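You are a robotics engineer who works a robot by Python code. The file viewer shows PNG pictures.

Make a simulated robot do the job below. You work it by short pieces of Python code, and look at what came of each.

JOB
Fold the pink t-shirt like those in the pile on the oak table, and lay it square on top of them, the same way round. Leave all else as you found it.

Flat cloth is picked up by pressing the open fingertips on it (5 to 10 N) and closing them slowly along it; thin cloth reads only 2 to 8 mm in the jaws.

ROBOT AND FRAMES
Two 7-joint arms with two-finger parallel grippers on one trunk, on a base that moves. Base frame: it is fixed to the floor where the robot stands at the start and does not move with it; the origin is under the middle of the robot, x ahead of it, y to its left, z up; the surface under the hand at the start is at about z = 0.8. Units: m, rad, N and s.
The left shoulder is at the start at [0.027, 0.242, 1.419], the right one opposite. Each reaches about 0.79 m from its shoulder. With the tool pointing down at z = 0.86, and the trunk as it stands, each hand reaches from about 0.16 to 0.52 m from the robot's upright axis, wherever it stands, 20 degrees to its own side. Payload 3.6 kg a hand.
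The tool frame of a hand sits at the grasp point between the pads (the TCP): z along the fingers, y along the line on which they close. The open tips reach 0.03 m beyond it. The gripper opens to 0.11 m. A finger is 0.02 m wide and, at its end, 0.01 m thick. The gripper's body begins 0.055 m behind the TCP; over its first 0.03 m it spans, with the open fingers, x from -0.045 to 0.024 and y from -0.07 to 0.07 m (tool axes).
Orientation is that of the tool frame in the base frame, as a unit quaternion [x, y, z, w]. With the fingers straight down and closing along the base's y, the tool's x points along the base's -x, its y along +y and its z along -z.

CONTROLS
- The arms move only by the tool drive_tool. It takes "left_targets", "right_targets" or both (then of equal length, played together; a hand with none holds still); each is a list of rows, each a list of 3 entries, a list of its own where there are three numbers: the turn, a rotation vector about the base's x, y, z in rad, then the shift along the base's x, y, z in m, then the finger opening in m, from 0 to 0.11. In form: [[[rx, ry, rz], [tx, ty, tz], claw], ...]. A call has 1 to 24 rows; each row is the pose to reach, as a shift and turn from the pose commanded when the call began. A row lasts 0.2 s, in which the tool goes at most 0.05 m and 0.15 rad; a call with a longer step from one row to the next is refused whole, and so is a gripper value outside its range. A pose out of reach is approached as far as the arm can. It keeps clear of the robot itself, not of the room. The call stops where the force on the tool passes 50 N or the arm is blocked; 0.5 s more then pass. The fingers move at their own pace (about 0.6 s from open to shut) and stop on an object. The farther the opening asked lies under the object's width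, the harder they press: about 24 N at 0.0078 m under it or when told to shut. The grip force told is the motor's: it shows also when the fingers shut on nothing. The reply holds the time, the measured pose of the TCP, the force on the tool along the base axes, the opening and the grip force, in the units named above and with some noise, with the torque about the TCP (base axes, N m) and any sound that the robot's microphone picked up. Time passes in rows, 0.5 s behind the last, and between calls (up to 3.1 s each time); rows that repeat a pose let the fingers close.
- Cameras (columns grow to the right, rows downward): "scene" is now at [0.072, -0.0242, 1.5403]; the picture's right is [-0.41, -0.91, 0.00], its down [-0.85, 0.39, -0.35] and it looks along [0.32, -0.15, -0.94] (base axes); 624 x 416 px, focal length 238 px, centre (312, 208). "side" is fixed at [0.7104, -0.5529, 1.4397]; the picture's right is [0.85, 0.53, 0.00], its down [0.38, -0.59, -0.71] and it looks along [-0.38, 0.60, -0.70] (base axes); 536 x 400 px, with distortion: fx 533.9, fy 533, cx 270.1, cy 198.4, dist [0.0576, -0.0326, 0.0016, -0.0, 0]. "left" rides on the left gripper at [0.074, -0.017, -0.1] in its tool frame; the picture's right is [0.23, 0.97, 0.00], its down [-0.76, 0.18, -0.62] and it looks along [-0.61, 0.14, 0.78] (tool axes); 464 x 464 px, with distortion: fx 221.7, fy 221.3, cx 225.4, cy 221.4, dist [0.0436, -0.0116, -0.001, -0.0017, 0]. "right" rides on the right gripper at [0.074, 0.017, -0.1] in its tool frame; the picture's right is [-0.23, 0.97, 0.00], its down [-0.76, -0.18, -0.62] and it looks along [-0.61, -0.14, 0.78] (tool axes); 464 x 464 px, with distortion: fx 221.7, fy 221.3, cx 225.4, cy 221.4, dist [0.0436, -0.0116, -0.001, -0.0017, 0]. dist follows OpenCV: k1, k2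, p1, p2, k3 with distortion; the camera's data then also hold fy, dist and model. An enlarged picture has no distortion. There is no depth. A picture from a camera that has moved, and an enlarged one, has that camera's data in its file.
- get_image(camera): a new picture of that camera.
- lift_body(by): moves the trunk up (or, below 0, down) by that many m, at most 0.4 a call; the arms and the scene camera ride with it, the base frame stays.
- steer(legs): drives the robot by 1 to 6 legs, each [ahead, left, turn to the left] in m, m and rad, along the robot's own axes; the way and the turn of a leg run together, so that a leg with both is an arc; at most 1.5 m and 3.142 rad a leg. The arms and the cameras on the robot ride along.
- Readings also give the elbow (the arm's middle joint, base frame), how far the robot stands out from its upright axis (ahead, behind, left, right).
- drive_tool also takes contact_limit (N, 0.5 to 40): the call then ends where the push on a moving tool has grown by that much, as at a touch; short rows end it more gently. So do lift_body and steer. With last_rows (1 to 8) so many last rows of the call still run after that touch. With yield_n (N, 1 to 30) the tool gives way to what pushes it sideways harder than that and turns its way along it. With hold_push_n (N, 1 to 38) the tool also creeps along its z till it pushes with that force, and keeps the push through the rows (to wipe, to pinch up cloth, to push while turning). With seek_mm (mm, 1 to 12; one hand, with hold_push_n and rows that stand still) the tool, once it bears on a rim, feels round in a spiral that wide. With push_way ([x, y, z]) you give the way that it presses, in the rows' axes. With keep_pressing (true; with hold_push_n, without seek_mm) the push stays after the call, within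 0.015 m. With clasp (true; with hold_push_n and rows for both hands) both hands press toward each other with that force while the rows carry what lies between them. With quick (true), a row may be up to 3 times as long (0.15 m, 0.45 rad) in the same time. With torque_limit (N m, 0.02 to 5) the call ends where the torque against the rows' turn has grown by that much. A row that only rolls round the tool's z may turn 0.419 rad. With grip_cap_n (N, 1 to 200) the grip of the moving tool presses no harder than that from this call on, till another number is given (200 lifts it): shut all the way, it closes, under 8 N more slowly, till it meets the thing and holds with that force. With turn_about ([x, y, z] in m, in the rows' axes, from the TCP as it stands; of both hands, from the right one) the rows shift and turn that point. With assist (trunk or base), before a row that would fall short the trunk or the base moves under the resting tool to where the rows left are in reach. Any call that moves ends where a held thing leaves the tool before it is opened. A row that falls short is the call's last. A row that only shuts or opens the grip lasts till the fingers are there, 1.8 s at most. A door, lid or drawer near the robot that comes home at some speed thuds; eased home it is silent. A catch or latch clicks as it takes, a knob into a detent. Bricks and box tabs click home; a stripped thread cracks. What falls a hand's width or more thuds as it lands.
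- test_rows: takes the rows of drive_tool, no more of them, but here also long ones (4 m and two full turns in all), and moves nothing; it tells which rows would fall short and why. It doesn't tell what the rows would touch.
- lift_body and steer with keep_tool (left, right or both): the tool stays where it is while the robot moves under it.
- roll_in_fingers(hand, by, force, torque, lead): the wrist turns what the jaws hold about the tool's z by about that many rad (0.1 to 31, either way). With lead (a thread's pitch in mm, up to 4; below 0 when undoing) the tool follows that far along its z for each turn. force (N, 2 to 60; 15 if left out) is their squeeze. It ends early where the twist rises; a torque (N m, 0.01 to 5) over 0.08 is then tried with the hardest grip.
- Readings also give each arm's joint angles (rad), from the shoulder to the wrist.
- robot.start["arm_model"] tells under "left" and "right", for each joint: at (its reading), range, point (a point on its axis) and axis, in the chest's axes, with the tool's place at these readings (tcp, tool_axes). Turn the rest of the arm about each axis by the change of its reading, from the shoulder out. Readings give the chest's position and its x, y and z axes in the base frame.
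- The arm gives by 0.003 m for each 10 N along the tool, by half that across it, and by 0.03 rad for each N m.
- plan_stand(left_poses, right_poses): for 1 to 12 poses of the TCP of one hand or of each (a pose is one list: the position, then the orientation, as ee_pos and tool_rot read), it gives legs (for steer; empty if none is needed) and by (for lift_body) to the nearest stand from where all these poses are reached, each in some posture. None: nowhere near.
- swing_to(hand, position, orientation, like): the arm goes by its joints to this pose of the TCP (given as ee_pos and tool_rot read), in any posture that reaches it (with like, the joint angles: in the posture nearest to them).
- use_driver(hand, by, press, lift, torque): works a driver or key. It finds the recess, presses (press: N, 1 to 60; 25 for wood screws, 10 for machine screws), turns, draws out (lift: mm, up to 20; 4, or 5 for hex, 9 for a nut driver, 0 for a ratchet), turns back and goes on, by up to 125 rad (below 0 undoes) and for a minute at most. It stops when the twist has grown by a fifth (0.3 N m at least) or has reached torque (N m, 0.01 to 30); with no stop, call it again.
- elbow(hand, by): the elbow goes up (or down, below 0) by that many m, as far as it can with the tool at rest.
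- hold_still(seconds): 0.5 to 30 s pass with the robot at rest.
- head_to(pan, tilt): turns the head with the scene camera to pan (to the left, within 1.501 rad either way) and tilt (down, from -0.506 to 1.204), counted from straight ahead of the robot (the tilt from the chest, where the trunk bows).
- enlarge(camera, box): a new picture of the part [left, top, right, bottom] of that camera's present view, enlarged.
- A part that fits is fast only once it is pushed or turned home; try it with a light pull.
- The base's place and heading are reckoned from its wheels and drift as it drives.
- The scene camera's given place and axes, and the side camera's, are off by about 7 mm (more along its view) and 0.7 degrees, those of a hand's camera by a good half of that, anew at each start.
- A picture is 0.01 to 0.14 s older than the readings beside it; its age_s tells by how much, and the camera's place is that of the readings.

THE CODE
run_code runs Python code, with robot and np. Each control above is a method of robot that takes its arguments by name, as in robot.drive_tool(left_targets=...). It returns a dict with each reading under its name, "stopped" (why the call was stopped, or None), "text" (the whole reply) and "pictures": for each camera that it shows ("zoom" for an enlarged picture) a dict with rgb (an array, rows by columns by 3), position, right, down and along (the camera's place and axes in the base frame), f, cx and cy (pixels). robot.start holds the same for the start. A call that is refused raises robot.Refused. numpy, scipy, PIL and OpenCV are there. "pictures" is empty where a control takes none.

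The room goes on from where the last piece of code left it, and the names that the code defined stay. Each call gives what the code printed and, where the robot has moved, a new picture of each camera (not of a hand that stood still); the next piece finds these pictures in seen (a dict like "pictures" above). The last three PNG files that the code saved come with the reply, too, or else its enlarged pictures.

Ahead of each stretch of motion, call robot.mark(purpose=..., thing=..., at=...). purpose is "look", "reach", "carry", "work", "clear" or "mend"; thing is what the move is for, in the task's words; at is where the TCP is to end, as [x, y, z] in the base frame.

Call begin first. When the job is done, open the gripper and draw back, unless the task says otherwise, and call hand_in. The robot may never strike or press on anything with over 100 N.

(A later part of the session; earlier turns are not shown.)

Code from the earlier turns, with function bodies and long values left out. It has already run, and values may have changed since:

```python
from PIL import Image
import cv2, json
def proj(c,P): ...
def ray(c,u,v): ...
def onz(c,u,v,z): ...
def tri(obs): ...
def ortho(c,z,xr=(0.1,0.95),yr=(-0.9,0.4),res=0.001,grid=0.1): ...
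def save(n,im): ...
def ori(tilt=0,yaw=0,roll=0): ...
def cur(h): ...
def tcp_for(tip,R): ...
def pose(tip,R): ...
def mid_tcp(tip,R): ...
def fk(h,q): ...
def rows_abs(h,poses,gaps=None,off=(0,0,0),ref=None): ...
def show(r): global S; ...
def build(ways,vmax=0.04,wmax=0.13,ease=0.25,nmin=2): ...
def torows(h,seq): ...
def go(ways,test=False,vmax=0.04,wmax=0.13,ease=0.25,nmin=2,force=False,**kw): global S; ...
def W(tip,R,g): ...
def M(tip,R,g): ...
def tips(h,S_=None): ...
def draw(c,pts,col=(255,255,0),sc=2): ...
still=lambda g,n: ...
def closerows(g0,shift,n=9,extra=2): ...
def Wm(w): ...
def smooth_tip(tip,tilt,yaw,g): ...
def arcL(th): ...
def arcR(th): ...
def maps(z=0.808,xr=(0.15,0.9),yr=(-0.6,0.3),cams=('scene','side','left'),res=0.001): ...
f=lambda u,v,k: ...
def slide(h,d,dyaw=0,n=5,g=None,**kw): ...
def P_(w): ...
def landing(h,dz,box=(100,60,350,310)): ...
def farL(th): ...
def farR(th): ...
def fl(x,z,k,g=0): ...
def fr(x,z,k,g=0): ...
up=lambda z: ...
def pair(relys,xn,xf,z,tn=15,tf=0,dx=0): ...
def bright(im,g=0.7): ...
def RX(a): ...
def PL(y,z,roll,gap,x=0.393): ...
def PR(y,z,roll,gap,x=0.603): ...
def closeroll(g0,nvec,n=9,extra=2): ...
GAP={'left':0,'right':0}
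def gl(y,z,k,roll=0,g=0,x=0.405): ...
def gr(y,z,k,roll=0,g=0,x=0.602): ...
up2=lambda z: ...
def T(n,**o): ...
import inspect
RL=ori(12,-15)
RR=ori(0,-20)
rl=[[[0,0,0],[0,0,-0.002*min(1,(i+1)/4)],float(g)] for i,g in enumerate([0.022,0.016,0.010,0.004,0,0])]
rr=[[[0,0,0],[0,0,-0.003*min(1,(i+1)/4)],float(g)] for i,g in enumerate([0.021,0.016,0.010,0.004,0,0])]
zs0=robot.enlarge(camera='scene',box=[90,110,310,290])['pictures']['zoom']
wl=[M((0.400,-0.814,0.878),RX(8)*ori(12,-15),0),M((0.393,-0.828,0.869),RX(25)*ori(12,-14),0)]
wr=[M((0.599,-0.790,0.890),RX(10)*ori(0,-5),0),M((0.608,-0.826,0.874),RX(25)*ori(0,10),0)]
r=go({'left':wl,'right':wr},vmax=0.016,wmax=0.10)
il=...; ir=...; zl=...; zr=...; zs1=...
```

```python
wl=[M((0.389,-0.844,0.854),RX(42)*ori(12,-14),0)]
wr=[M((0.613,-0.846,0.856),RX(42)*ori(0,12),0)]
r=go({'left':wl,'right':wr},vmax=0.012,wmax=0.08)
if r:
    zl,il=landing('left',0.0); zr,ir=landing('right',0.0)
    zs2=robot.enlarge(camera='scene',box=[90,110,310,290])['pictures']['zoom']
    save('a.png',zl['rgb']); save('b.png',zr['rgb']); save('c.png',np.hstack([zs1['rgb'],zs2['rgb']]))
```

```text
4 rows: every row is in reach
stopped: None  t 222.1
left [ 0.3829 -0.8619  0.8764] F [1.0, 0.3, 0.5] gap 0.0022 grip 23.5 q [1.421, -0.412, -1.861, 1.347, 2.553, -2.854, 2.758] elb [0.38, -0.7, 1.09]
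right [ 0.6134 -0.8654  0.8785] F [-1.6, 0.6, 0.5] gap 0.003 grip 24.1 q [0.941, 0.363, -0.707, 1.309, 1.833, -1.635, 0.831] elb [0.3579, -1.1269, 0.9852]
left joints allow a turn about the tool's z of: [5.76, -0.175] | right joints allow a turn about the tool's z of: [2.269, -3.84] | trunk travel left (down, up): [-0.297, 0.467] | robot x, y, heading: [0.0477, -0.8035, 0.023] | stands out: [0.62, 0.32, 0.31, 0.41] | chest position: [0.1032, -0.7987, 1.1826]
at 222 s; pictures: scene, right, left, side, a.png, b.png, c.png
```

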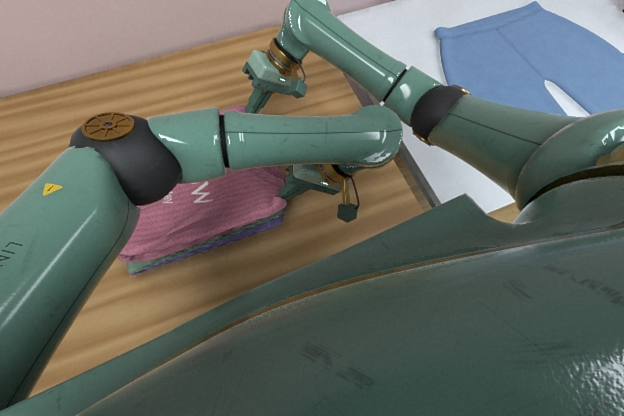

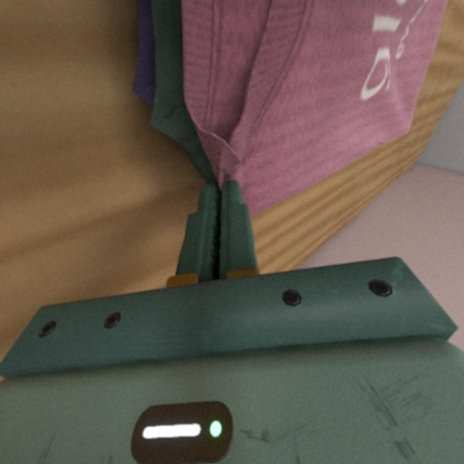

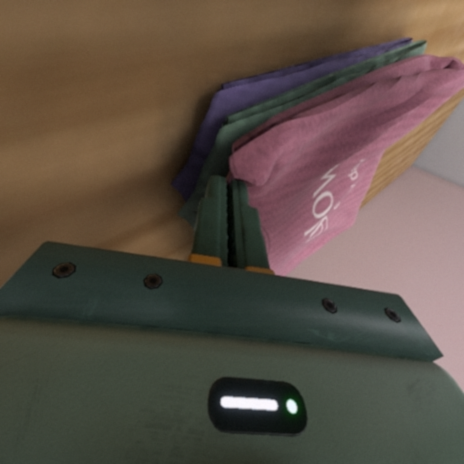

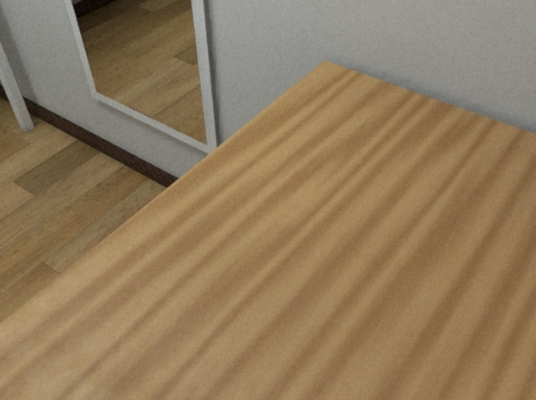

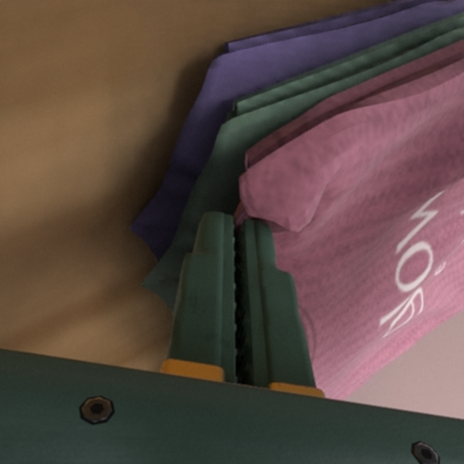

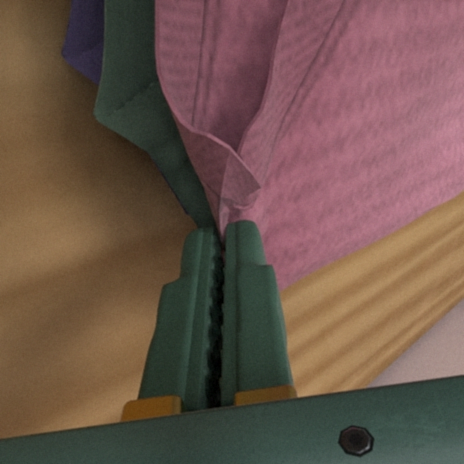

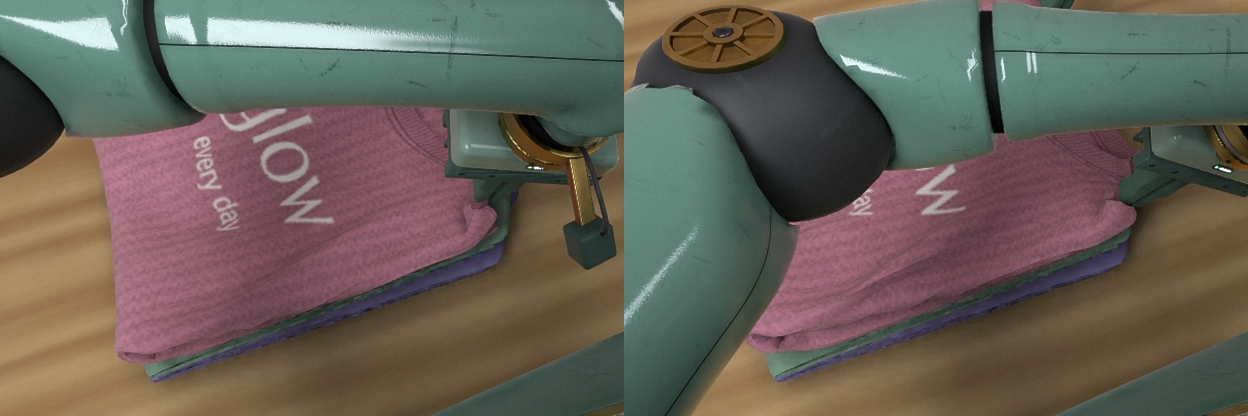

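```python
o=maps(z=0.848,xr=(0.28,0.72),yr=(-0.95,-0.42),cams=('scene','left','right'),res=0.0007)
```

```text
at 222 s; pictures: a.png, b.png, c.png
```

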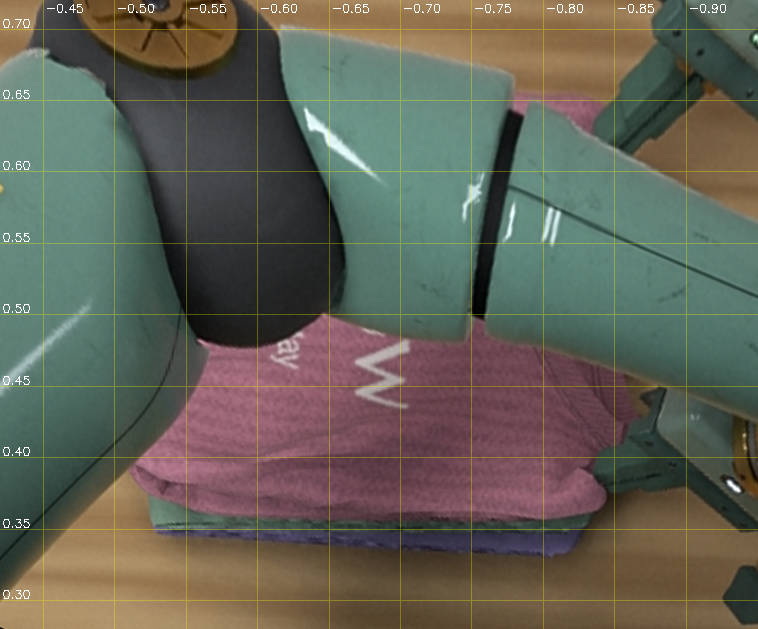

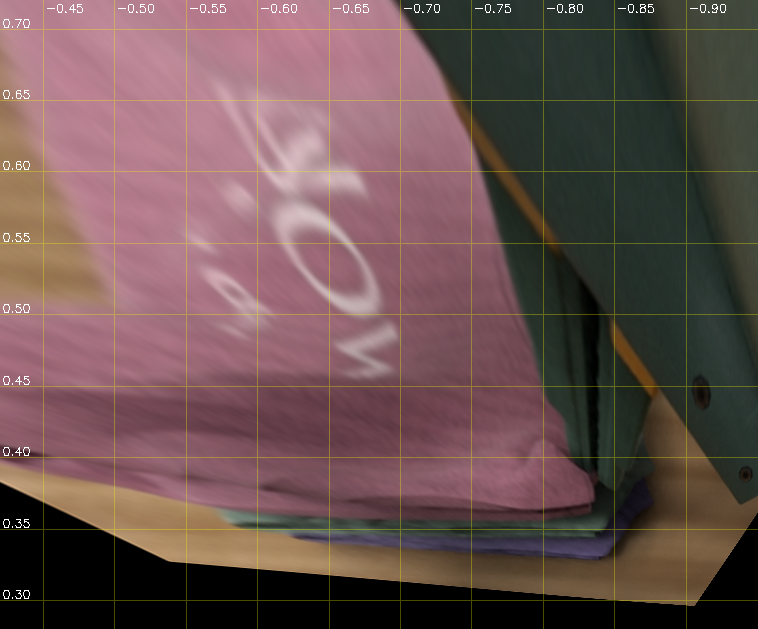

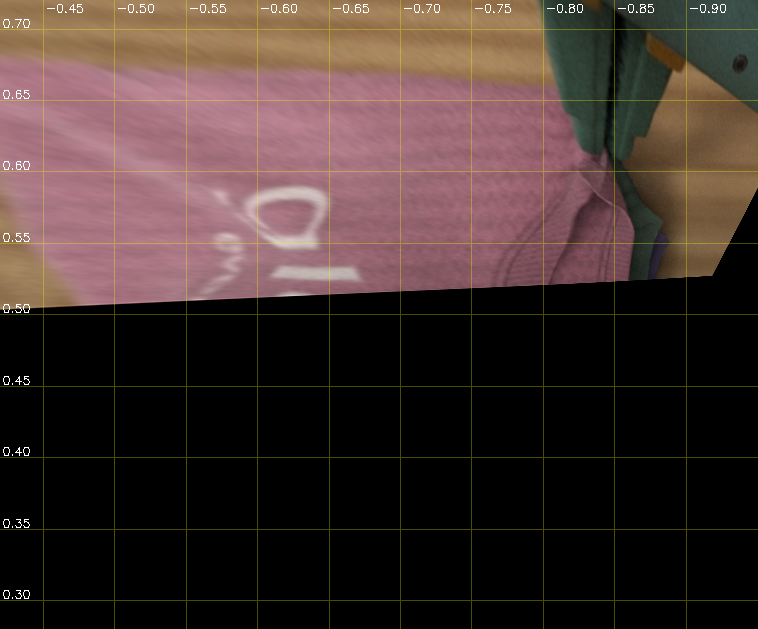

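```python
robot.mark(purpose='clear',thing='pink t-shirt',at=[0.40,-0.83,0.99])
r=robot.drive_tool(left_targets=[[[0,0,0],[0,0,0.001],0.013]]*2,right_targets=[[[0,0,0],[0,0,0.001],0.013]]*2); S=r; GAP['left']=0.013; GAP['right']=0.013
print(r['left_finger_gap'],r['right_finger_gap'])
wl=[M((0.386,-0.862,0.854),RX(42)*ori(12,-14),0.013),M((0.386,-0.880,0.866),RX(38)*ori(12,-14),0.016),M((0.40,-0.86,0.92),RX(15)*ori(8,-10),0.02),M((0.42,-0.81,0.96),ori(5,-5),0.02)]
wr=[M((0.615,-0.864,0.856),RX(42)*ori(0,12),0.013),M((0.617,-0.882,0.868),RX(38)*ori(0,12),0.016),M((0.62,-0.86,0.92),RX(15)*ori(0,6),0.02),M((0.62,-0.81,0.96),ori(0,0),0.02)]
r=go({'left':wl,'right':wr},vmax=0.025,wmax=0.12)
if r:
    zl=robot.enlarge(camera='left',box=[100,20,440,360])['pictures']['zoom']; zr=robot.enlarge(camera='right',box=[100,0,440,340])['pictures']['zoom']
    zs3=robot.enlarge(camera='scene',box=[90,110,310,290])['pictures']['zoom']
    save('a.png',zl['rgb']); save('b.png',zr['rgb']); save('c.png',zs3['rgb'])
```

```text
0.0133 0.0129
9 rows: left hand would fall short: row 1, 2 (row 1: joint 2, 6 at its end (1 is at the shoulder); short by 0.014 m and 0.0 rad; another posture of the arm reaches the last pose; with assist the robot looks for a place from which the rows are in reach)
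at 223 s; pictures: scene, right, left, side
```

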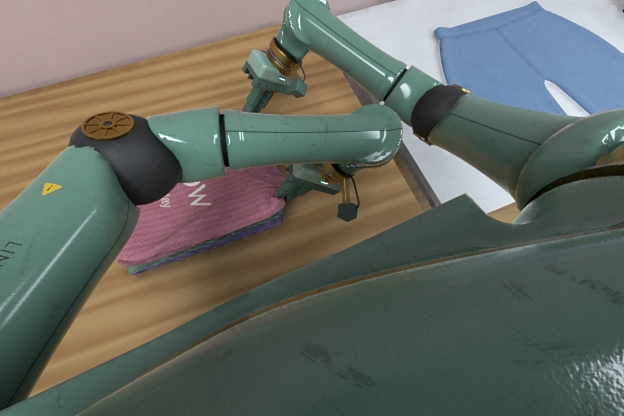

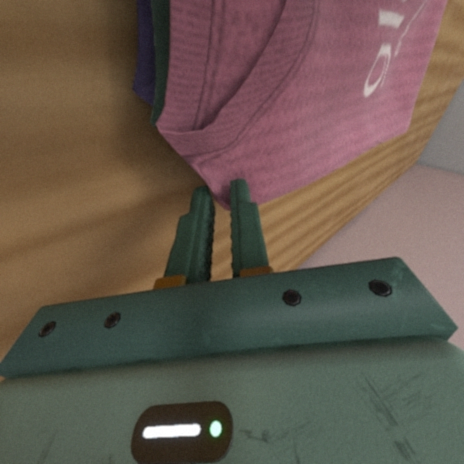

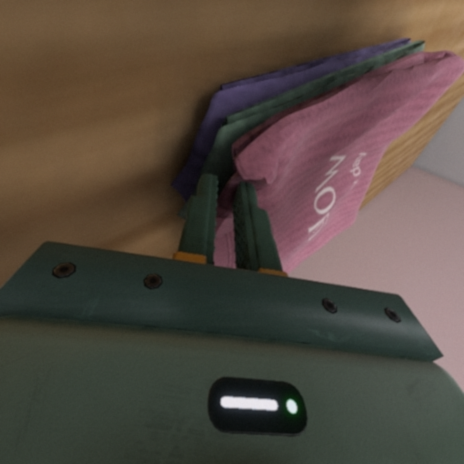

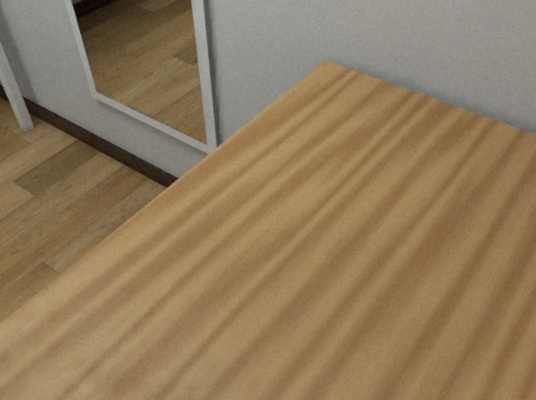

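```python
wl=[M((0.387,-0.860,0.854),RX(31)*ori(12,-14),0.013),M((0.387,-0.874,0.866),RX(20)*ori(12,-14),0.016),M((0.40,-0.86,0.92),RX(8)*ori(8,-10),0.02),M((0.42,-0.81,0.96),ori(5,-5),0.02)]
wr=[M((0.615,-0.864,0.857),RX(36)*ori(0,12),0.013),M((0.617,-0.880,0.870),RX(28)*ori(0,12),0.016),M((0.62,-0.86,0.92),RX(12)*ori(0,6),0.02),M((0.62,-0.81,0.96),ori(0,0),0.02)]
r=go({'left':wl,'right':wr},vmax=0.025,wmax=0.12)
if r:
    zl=robot.enlarge(camera='left',box=[100,20,440,360])['pictures']['zoom']; zr=robot.enlarge(camera='right',box=[100,0,440,340])['pictures']['zoom']
    zs3=robot.enlarge(camera='scene',box=[90,110,310,290])['pictures']['zoom']
    save('a.png',zl['rgb']); save('b.png',zr['rgb']); save('c.png',zs3['rgb'])
```

```text
10 rows: every row is in reach
stopped: None  t 225.9
left [ 0.4181 -0.8105  0.9908] F [0.0, 0.2, 0.2] gap 0.0192 grip 0.0 q [1.497, 0.157, -1.367, 1.972, 2.168, -2.292, 2.477] elb [0.4209, -0.528, 1.1171]
right [ 0.6201 -0.8094  0.9894] F [0.1, 0.0, -0.2] gap 0.0192 grip 0.1 q [1.525, 0.075, -1.206, 1.091, 2.028, -2.232, 1.772] elb [0.4369, -1.028, 1.13]
left joints allow a turn about the tool's z of: [5.76, -1.745] | right joints allow a turn about the tool's z of: [1.745, -5.061] | trunk travel left (down, up): [-0.297, 0.467] | robot x, y, heading: [0.0476, -0.8036, 0.023] | stands out: [0.63, 0.32, 0.33, 0.31] | chest position: [0.103, -0.7982, 1.1833]
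at 226 s; pictures: scene, right, left, side, a.png, b.png, c.png
```

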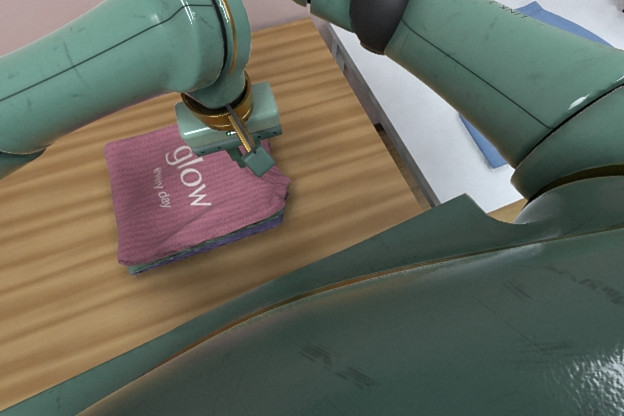

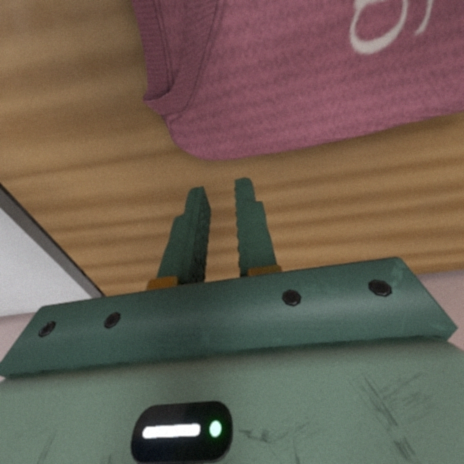

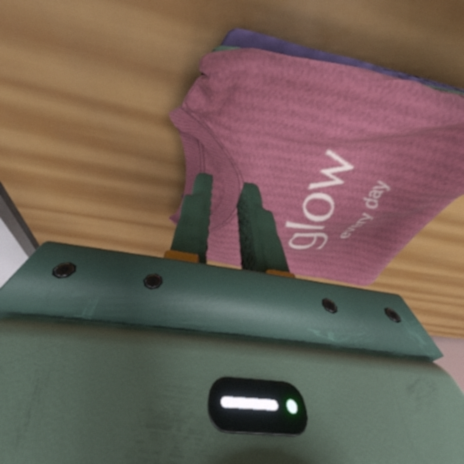

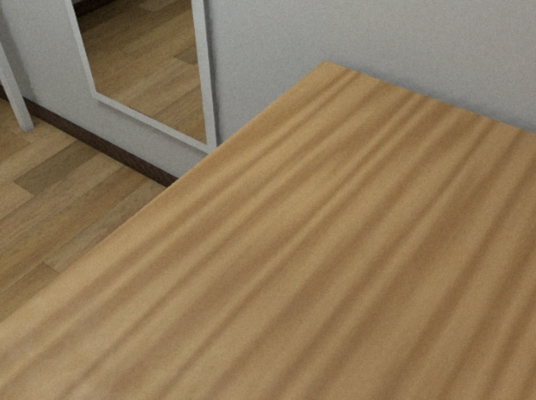

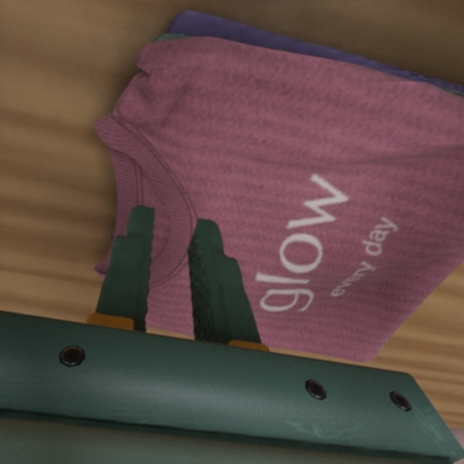

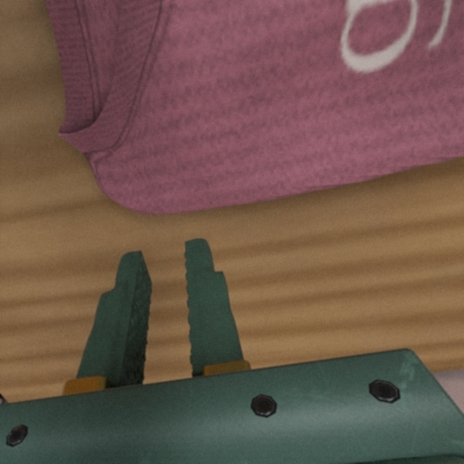

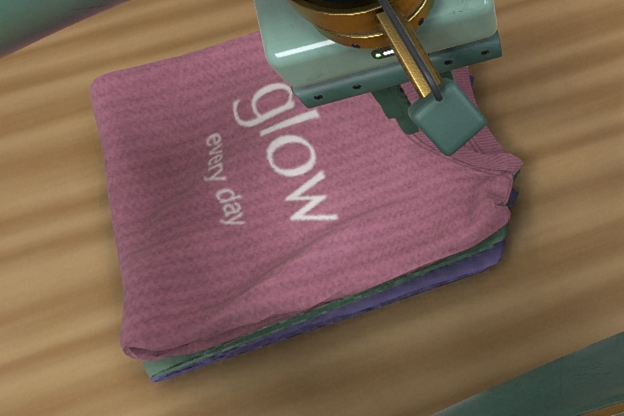

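```python
o=maps(z=0.852,xr=(0.28,0.72),yr=(-0.95,-0.42),cams=('scene','left','right'),res=0.0007)
```

```text
at 226 s; pictures: a.png, b.png, c.png
```

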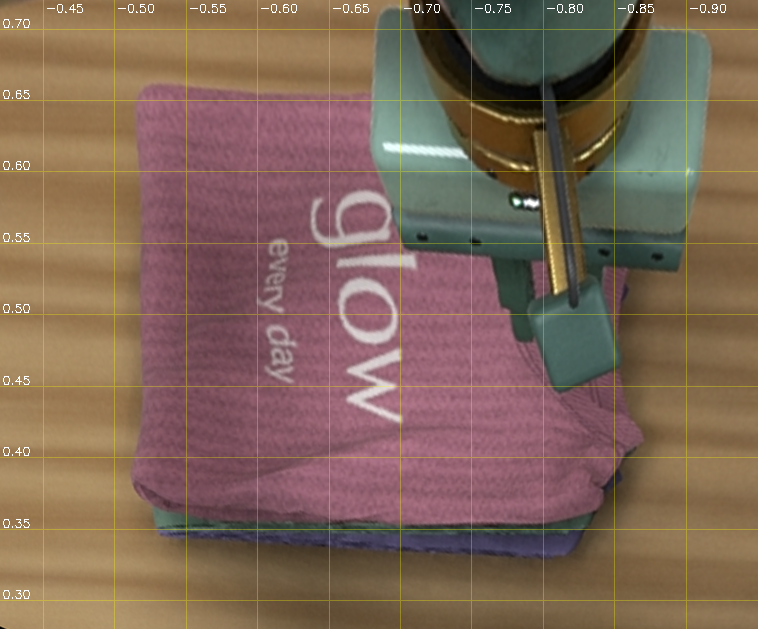

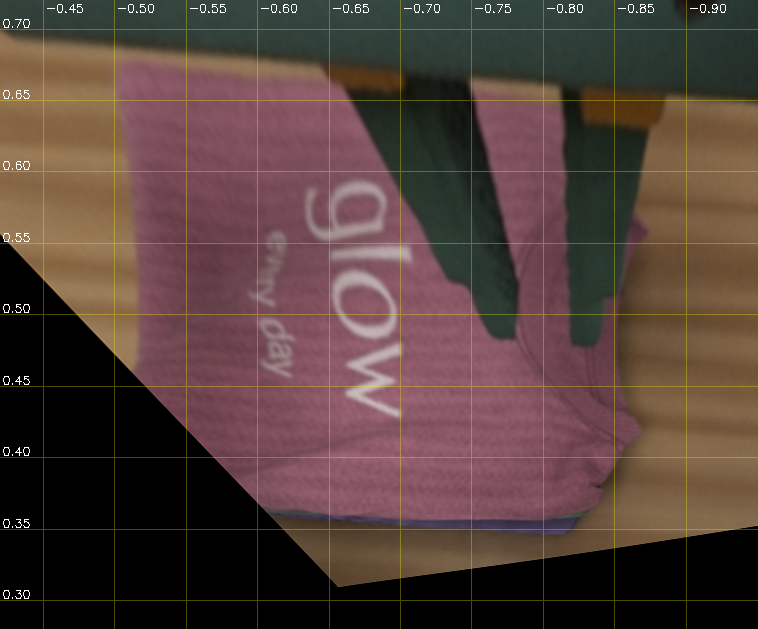

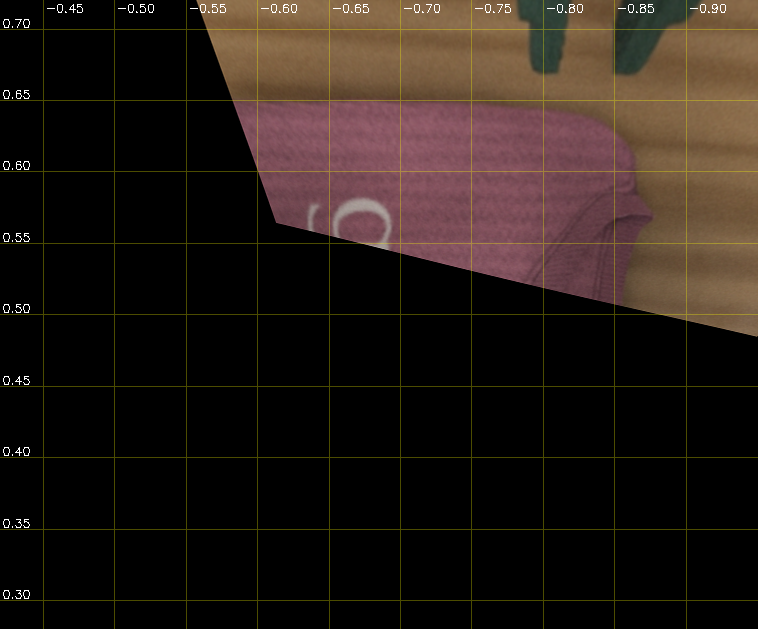

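```python
zl=robot.enlarge(camera='left',box=[150,20,290,160])['pictures']['zoom']
zs=robot.enlarge(camera='scene',box=[220,160,310,240])['pictures']['zoom']
zs2=robot.enlarge(camera='scene',box=[95,200,200,285])['pictures']['zoom']
save('a.png',np.array(Image.fromarray(zl['rgb']).resize((928,928),Image.BICUBIC))); save('b.png',np.array(Image.fromarray(zs['rgb']).resize((zs['rgb'].shape[1]*2,zs['rgb'].shape[0]*2),Image.BICUBIC))); save('c.png',np.array(Image.fromarray(zs2['rgb']).resize((zs2['rgb'].shape[1]*2,zs2['rgb'].shape[0]*2),Image.BICUBIC)))
print(zl['rgb'].shape,zs['rgb'].shape,zs2['rgb'].shape)
```

```text
(464, 464, 3) (416, 624, 3) (416, 624, 3)
at 226 s; pictures: a.png, b.png, c.png
```

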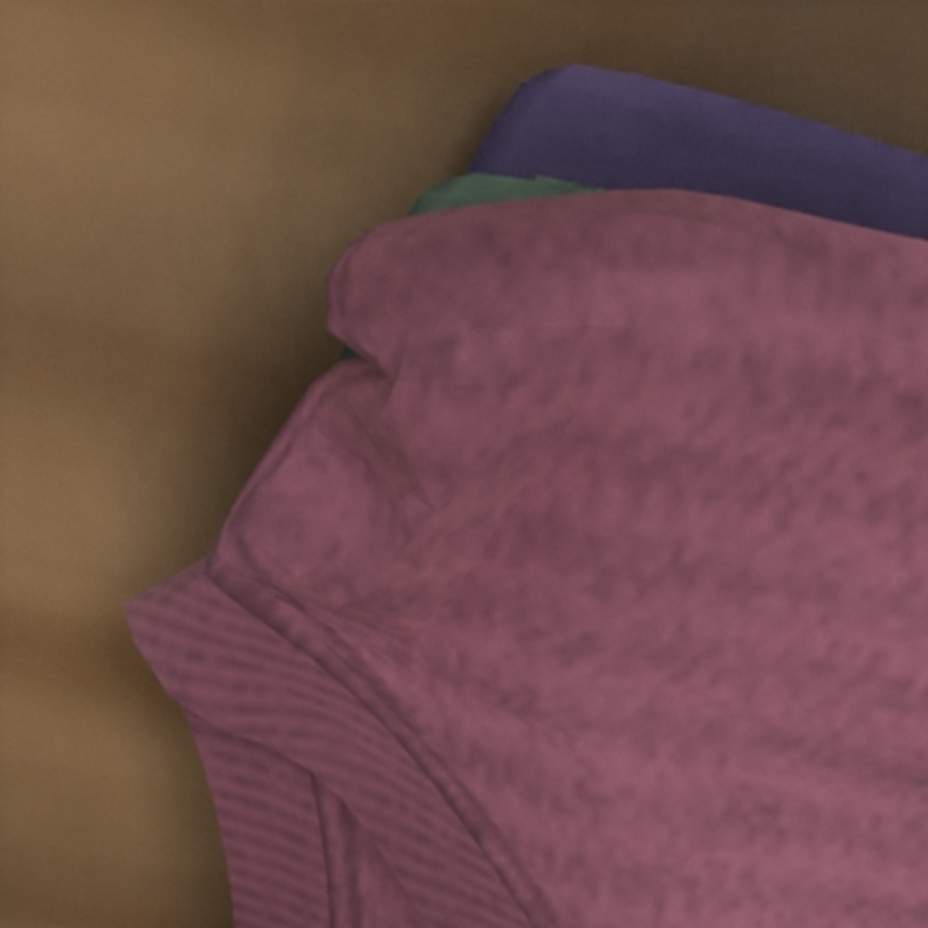

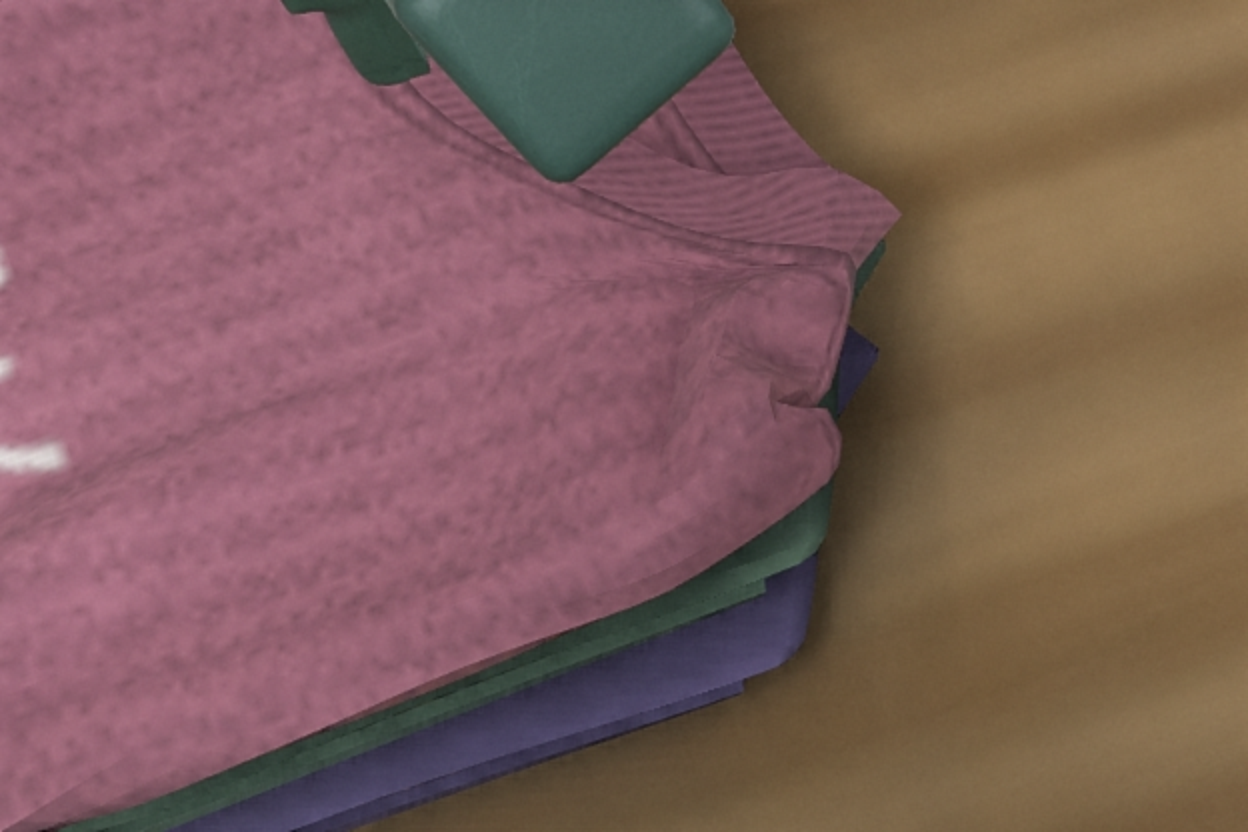

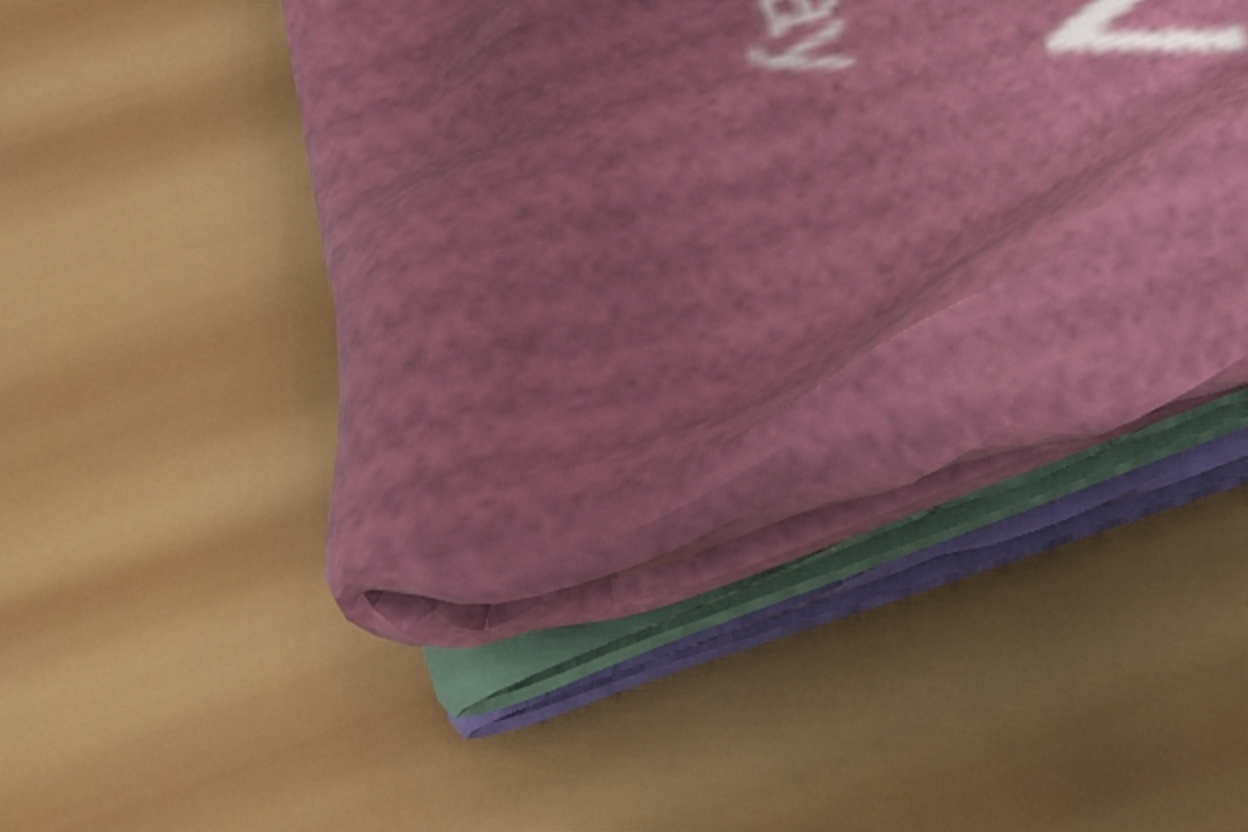

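```python
for n,a,b in [('collar tip',(126,603),(901,214)),('notch',(390,373),(778,403)),('corner',(328,325),(832,415)),('seam/collar',(208,572),(850,262)),('green hem',(536,178),(765,580))]:
    print(n,*tri([(zl,a[0]/2,a[1]/2),(zs,b[0]/2,b[1]/2)]))
# plane sweep between scene zoom and left cam
cs=robot.enlarge(camera='scene',box=[95,120,300,285])['pictures']['zoom']
cl=robot.enlarge(camera='left',box=[160,0,464,304])['pictures']['zoom']
def samp(c,X,Y,z):
    P=np.stack([X,Y,np.full_like(X,z)],-1); q=proj(c,P).astype(np.float32)
    g=cv2.cvtColor(c['rgb'],cv2.COLOR_RGB2GRAY).astype(np.float32)
    return cv2.remap(g,q[...,0],q[...,1],cv2.INTER_LINEAR)
for name,(x,y) in {'w':(0.45,-0.68),'o':(0.50,-0.68),'g':(0.565,-0.665),'day':(0.47,-0.615),'every':(0.525,-0.61),'collar':(0.425,-0.83)}.items():
    X,Y=np.meshgrid(np.arange(x-0.022,x+0.022,0.0007),np.arange(y-0.022,y+0.022,0.0007))
    best=[]
    for z in np.arange(0.835,0.89,0.001):
        a=samp(cs,X,Y,z); b=samp(cl,X,Y,z)
        res=cv2.matchTemplate(a,b[10:-10,10:-10],cv2.TM_CCOEFF_NORMED)
        _,mv,_,ml=cv2.minMaxLoc(res); best.append((np.hypot(ml[0]-10,ml[1]-10),-mv,z,ml))
    best=[b for b in best if b[1]<-0.5]; best.sort()
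    print(name,best[:2])
```

```text
collar tip [ 0.42732924 -0.87495927  0.81990448] [0.0003, 0.0003]
notch [ 0.38127974 -0.83311153  0.8524829 ] [0.0006, 0.0006]
corner [ 0.37896195 -0.8425229   0.84255234] [0.0005, 0.0005]
seam/collar [ 0.4191226  -0.86053481  0.82351721] [0.0005, 0.0005]
green hem [ 0.36163362 -0.81724189  0.81533561] [0.0013, 0.0013]
w [(np.float64(6.082762530298219), -0.9865748882293701, np.float64(0.852), (4, 9)), (np.float64(6.082762530298219), -0.9845476150512695, np.float64(0.853), (4, 9))]
o [(np.float64(6.082762530298219), -0.9818636178970337, np.float64(0.856), (4, 9)), (np.float64(6.082762530298219), -0.9805036783218384, np.float64(0.855), (4, 9))]
g [(np.float64(5.385164807134504), -0.9776685237884521, np.float64(0.868), (5, 12)), (np.float64(5.385164807134504), -0.974943995475769, np.float64(0.869), (5, 12))]
day [(np.float64(7.0), -0.9650641083717346, np.float64(0.857), (3, 10)), (np.float64(7.0710678118654755), -0.9692426323890686, np.float64(0.855), (3, 9))]
every [(np.float64(5.385164807134504), -0.7874516248703003, np.float64(0.89), (8, 15)), (np.float64(5.385164807134504), -0.7850136756896973, np.float64(0.889), (8, 15))]
collar [(np.float64(0.0), -0.8600541353225708, np.float64(0.835), (10, 10)), (np.float64(1.0), -0.87275230884552, np.float64(0.838), (9, 10))]
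at 226 s; pictures: 543_zoom.png, 544_zoom.png
```

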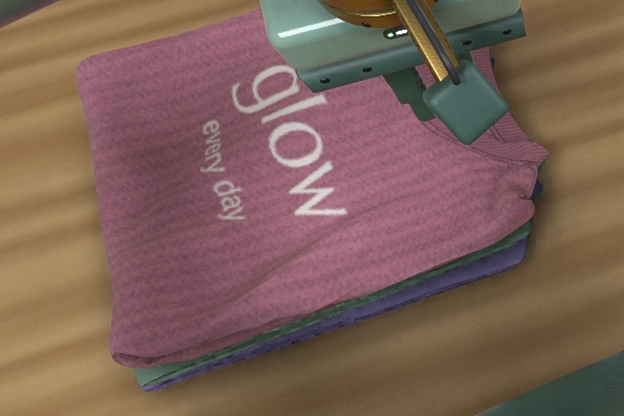

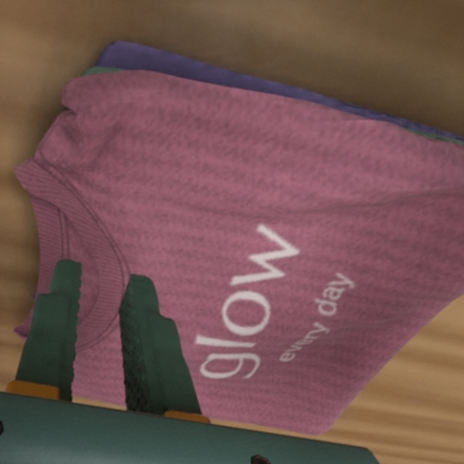

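```python
cr=robot.enlarge(camera='right',box=[120,0,464,200])['pictures']['zoom']
print('far fold corner',*tri([(cs,80,60),(cl,328,431)]))
def sweep(c1,c2,x,y,w=0.02,pad=8,zs=np.arange(0.83,0.895,0.001),thr=0.5):
    X,Y=np.meshgrid(np.arange(x-w,x+w,0.0007),np.arange(y-w,y+w,0.0007)); best=[]
    for z in zs:
        a=samp(c1,X,Y,z); b=samp(c2,X,Y,z)
        a=cv2.GaussianBlur(a,(0,0),1.2)-cv2.GaussianBlur(a,(0,0),6); b=cv2.GaussianBlur(b,(0,0),1.2)-cv2.GaussianBlur(b,(0,0),6)
        res=cv2.matchTemplate(a,b[pad:-pad,pad:-pad],cv2.TM_CCOEFF_NORMED)
        _,mv,_,ml=cv2.minMaxLoc(res); best.append((round(float(np.hypot(ml[0]-pad,ml[1]-pad)),1),round(-mv,2),round(z,3),ml))
    best=[b for b in best if b[1]<-thr]; best.sort(); return best[:2]
print('g L-R',sweep(cl,cr,0.572,-0.665,w=0.025,pad=10))
print('g S-R',sweep(cs,cr,0.572,-0.665,w=0.025,pad=10))
print('every S-L',sweep(cs,cl,0.535,-0.61,w=0.025,pad=12))
save('a.png',up2(cr)); save('b.png',up2(cl)); save('c.png',up2(cs))
```

```text
far fold corner [ 0.62343662 -0.54165296  0.88415167] [0.0017, 0.0017]
g L-R [(1.4, -0.94, np.float64(0.864), (11, 11)), (1.4, -0.93, np.float64(0.865), (9, 11))]
g S-R [(1.0, -0.97, np.float64(0.859), (10, 9)), (1.4, -0.97, np.float64(0.858), (11, 9))]
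every S-L [(5.4, -0.56, np.float64(0.891), (10, 17)), (6.1, -0.8, np.float64(0.859), (6, 13))]
at 226 s; pictures: a.png, b.png, c.png
```

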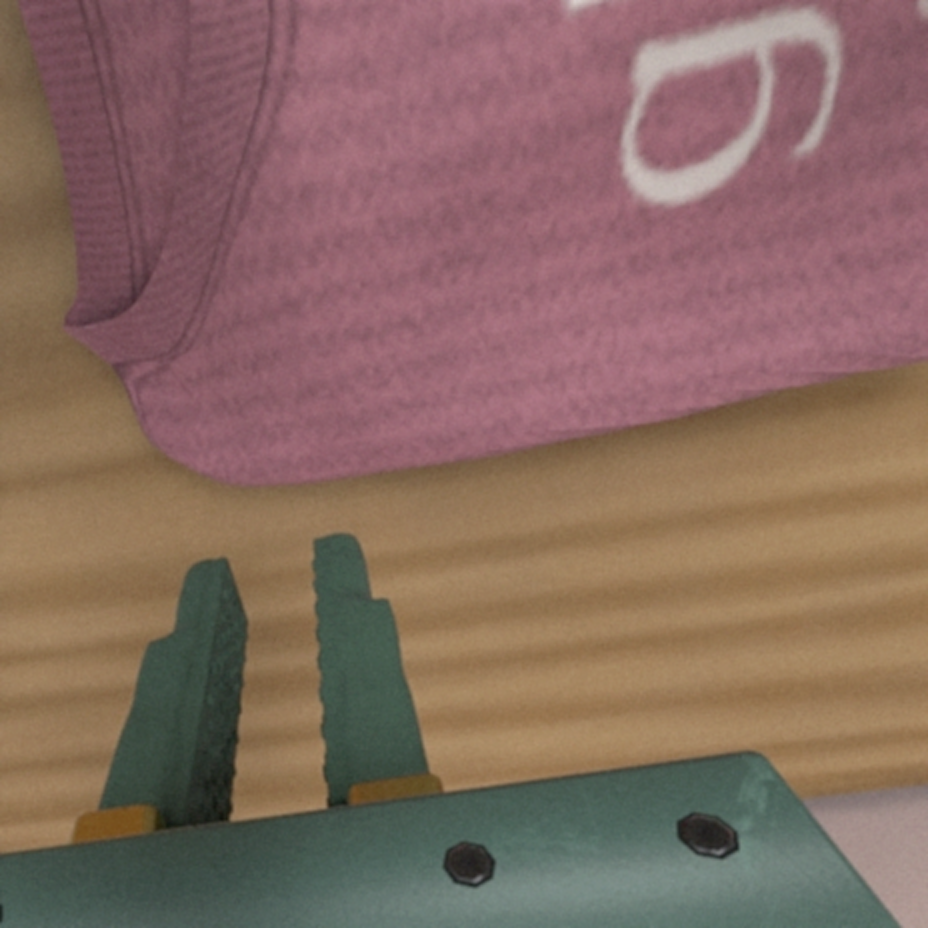

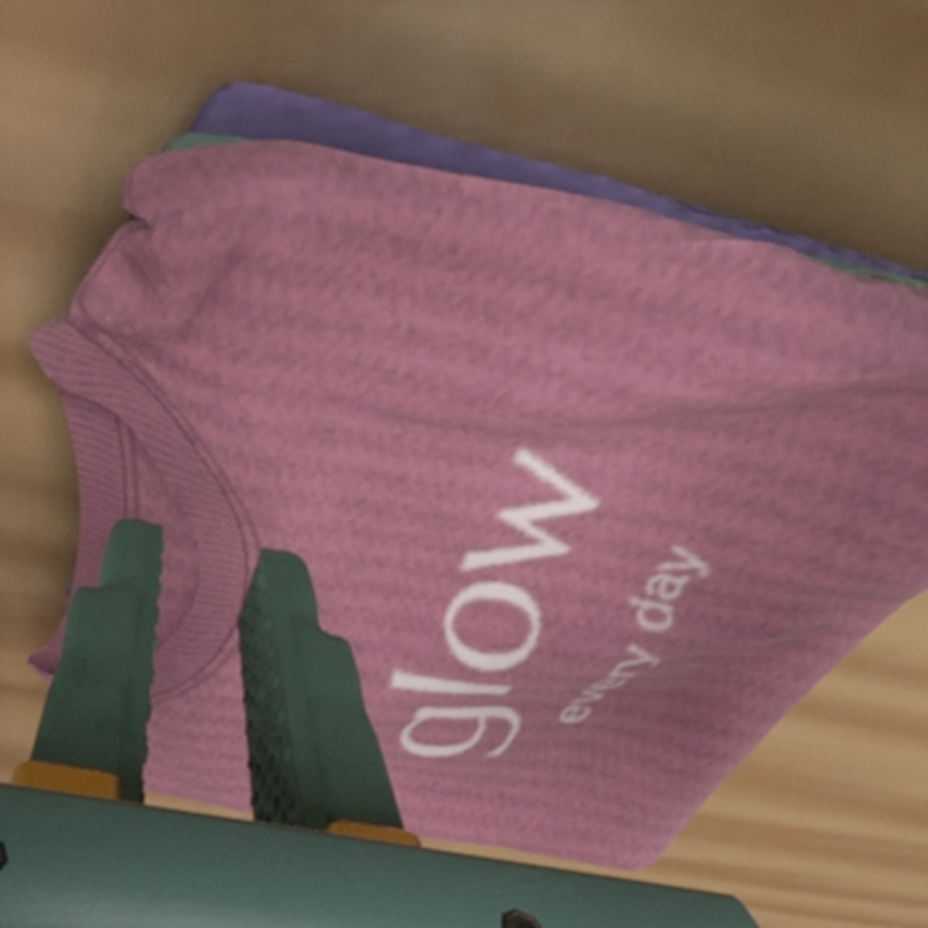

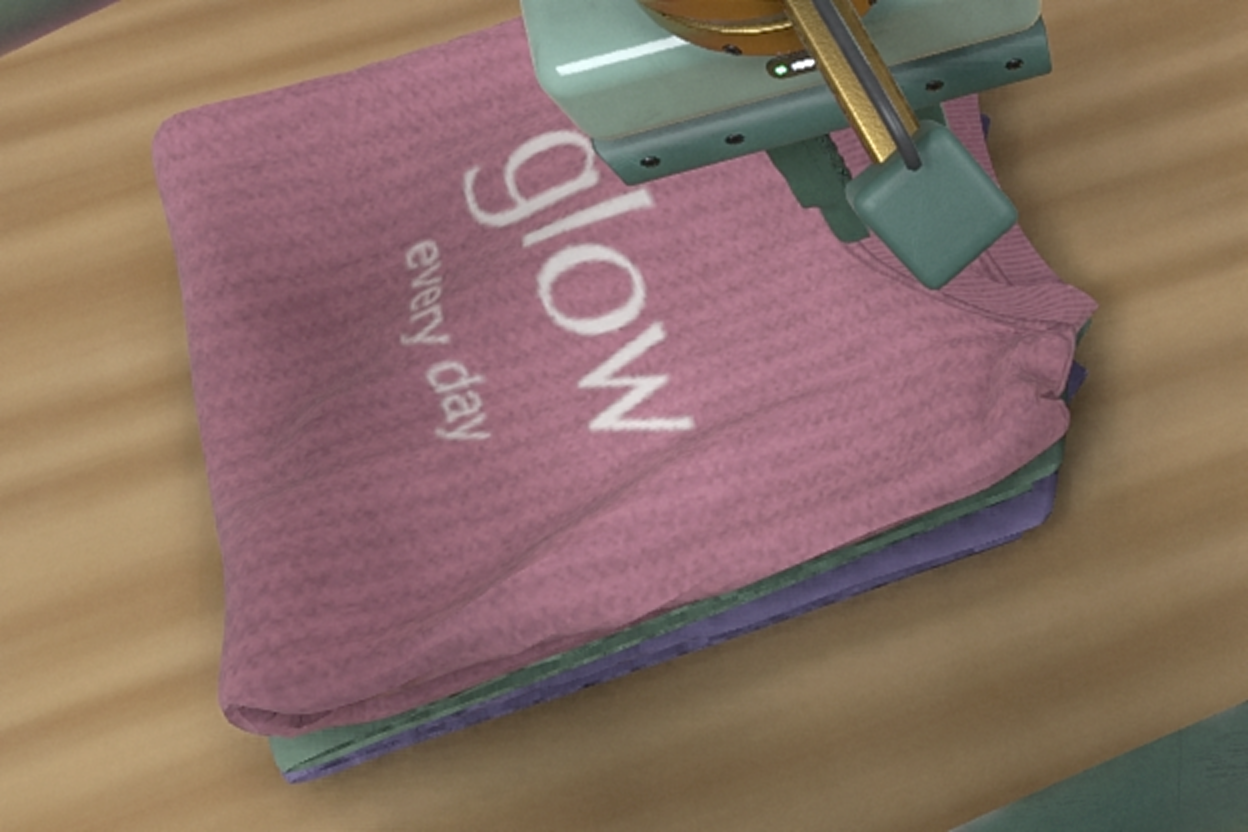

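```python
RP=ori(0,-90)
print(RP.as_matrix().round(2))
wl=[M((0.50,-0.68,0.965),ori(3,-45),0.045),M((0.578,-0.555,0.925),RP,0.065)]
wr=[M((0.55,-0.92,0.985),ori(0,0),0.04),M((0.42,-1.02,1.0),ori(0,0),0.06)]
go({'left':wl,'right':wr},vmax=0.04,wmax=0.13,test=True)
for yaw in (-90,90):
  for P in [(0.578,-0.555,0.845),(0.425,-0.55,0.84)]:
    go({'left':[M((0.50,-0.68,0.965),ori(3,yaw/2),0.045),M((0.578,-0.555,0.925),ori(0,yaw),0.065),M(P,ori(0,yaw),0.065)]},test=True)
```

```text
[[-0.  1.  0.]
 [ 1.  0.  0.]
 [ 0.  0. -1.]]
12 rows: every row is in reach
14 rows: every row is in reach
19 rows: every row is in reach
16 rows: every row is in reach
19 rows: left hand would fall short: row 19 (row 19: joint 3, 7 at its end (1 is at the shoulder); short by 0.027 m and 0.017 rad; another posture of the arm reaches the last pose; with assist the robot looks for a place from which the rows are in reach)
at 226 s; pictures: scene, side
```

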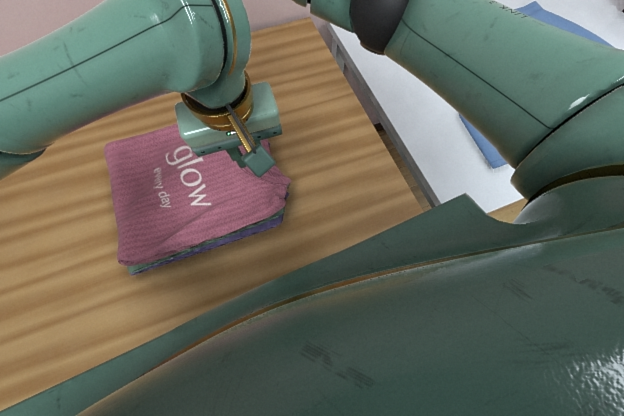

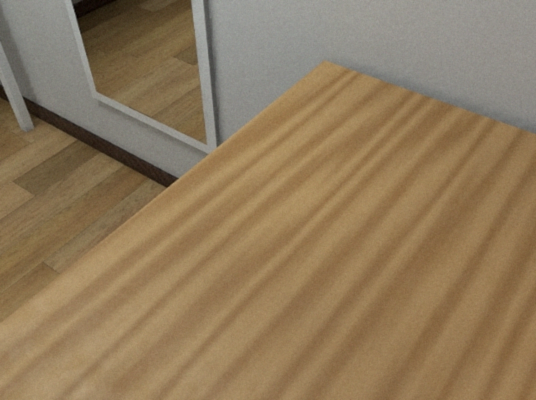

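```python
robot.mark(purpose='reach',thing='pink t-shirt (fold, to pat it flat)',at=[0.578,-0.555,0.955])
wl=[M((0.50,-0.68,0.965),ori(3,-45),0.045),M((0.578,-0.555,0.925),RP,0.065)]
wr=[M((0.55,-0.91,0.99),ori(0,0),0.04),M((0.44,-0.99,1.02),ori(0,0),0.06)]
r=go({'left':wl,'right':wr},vmax=0.04,wmax=0.13)
if r:
    zl2=robot.enlarge(camera='left',box=[0,0,464,300])['pictures']['zoom']
    cs2=robot.enlarge(camera='scene',box=[95,100,310,285])['pictures']['zoom']
    save('a.png',up2(zl2)); save('b.png',up2(cs2))
```

```text
12 rows: every row is in reach
stopped: None  t 228.8
left [ 0.5777 -0.5546  0.9541] F [0.0, -0.2, 0.2] gap 0.0636 grip 0.1 q [1.206, 0.611, -0.899, 1.585, 2.084, -2.452, 0.11] elb [0.355, -0.39, 1.0629]
right [ 0.4393 -0.9906  1.0506] F [0.3, -0.3, 0.0] gap 0.0585 grip 0.1 q [1.665, 0.892, -1.281, 2.218, 2.494, -2.239, 2.161] elb [0.3521, -1.259, 1.1761]
left joints allow a turn about the tool's z of: [3.316, -3.142] | right joints allow a turn about the tool's z of: [1.571, -5.585] | trunk travel left (down, up): [-0.297, 0.467] | robot x, y, heading: [0.0477, -0.8035, 0.023] | stands out: [0.59, 0.32, 0.48, 0.54] | chest position: [0.103, -0.7983, 1.1824]
at 229 s; pictures: scene, right, left, side, a.png, b.png
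```

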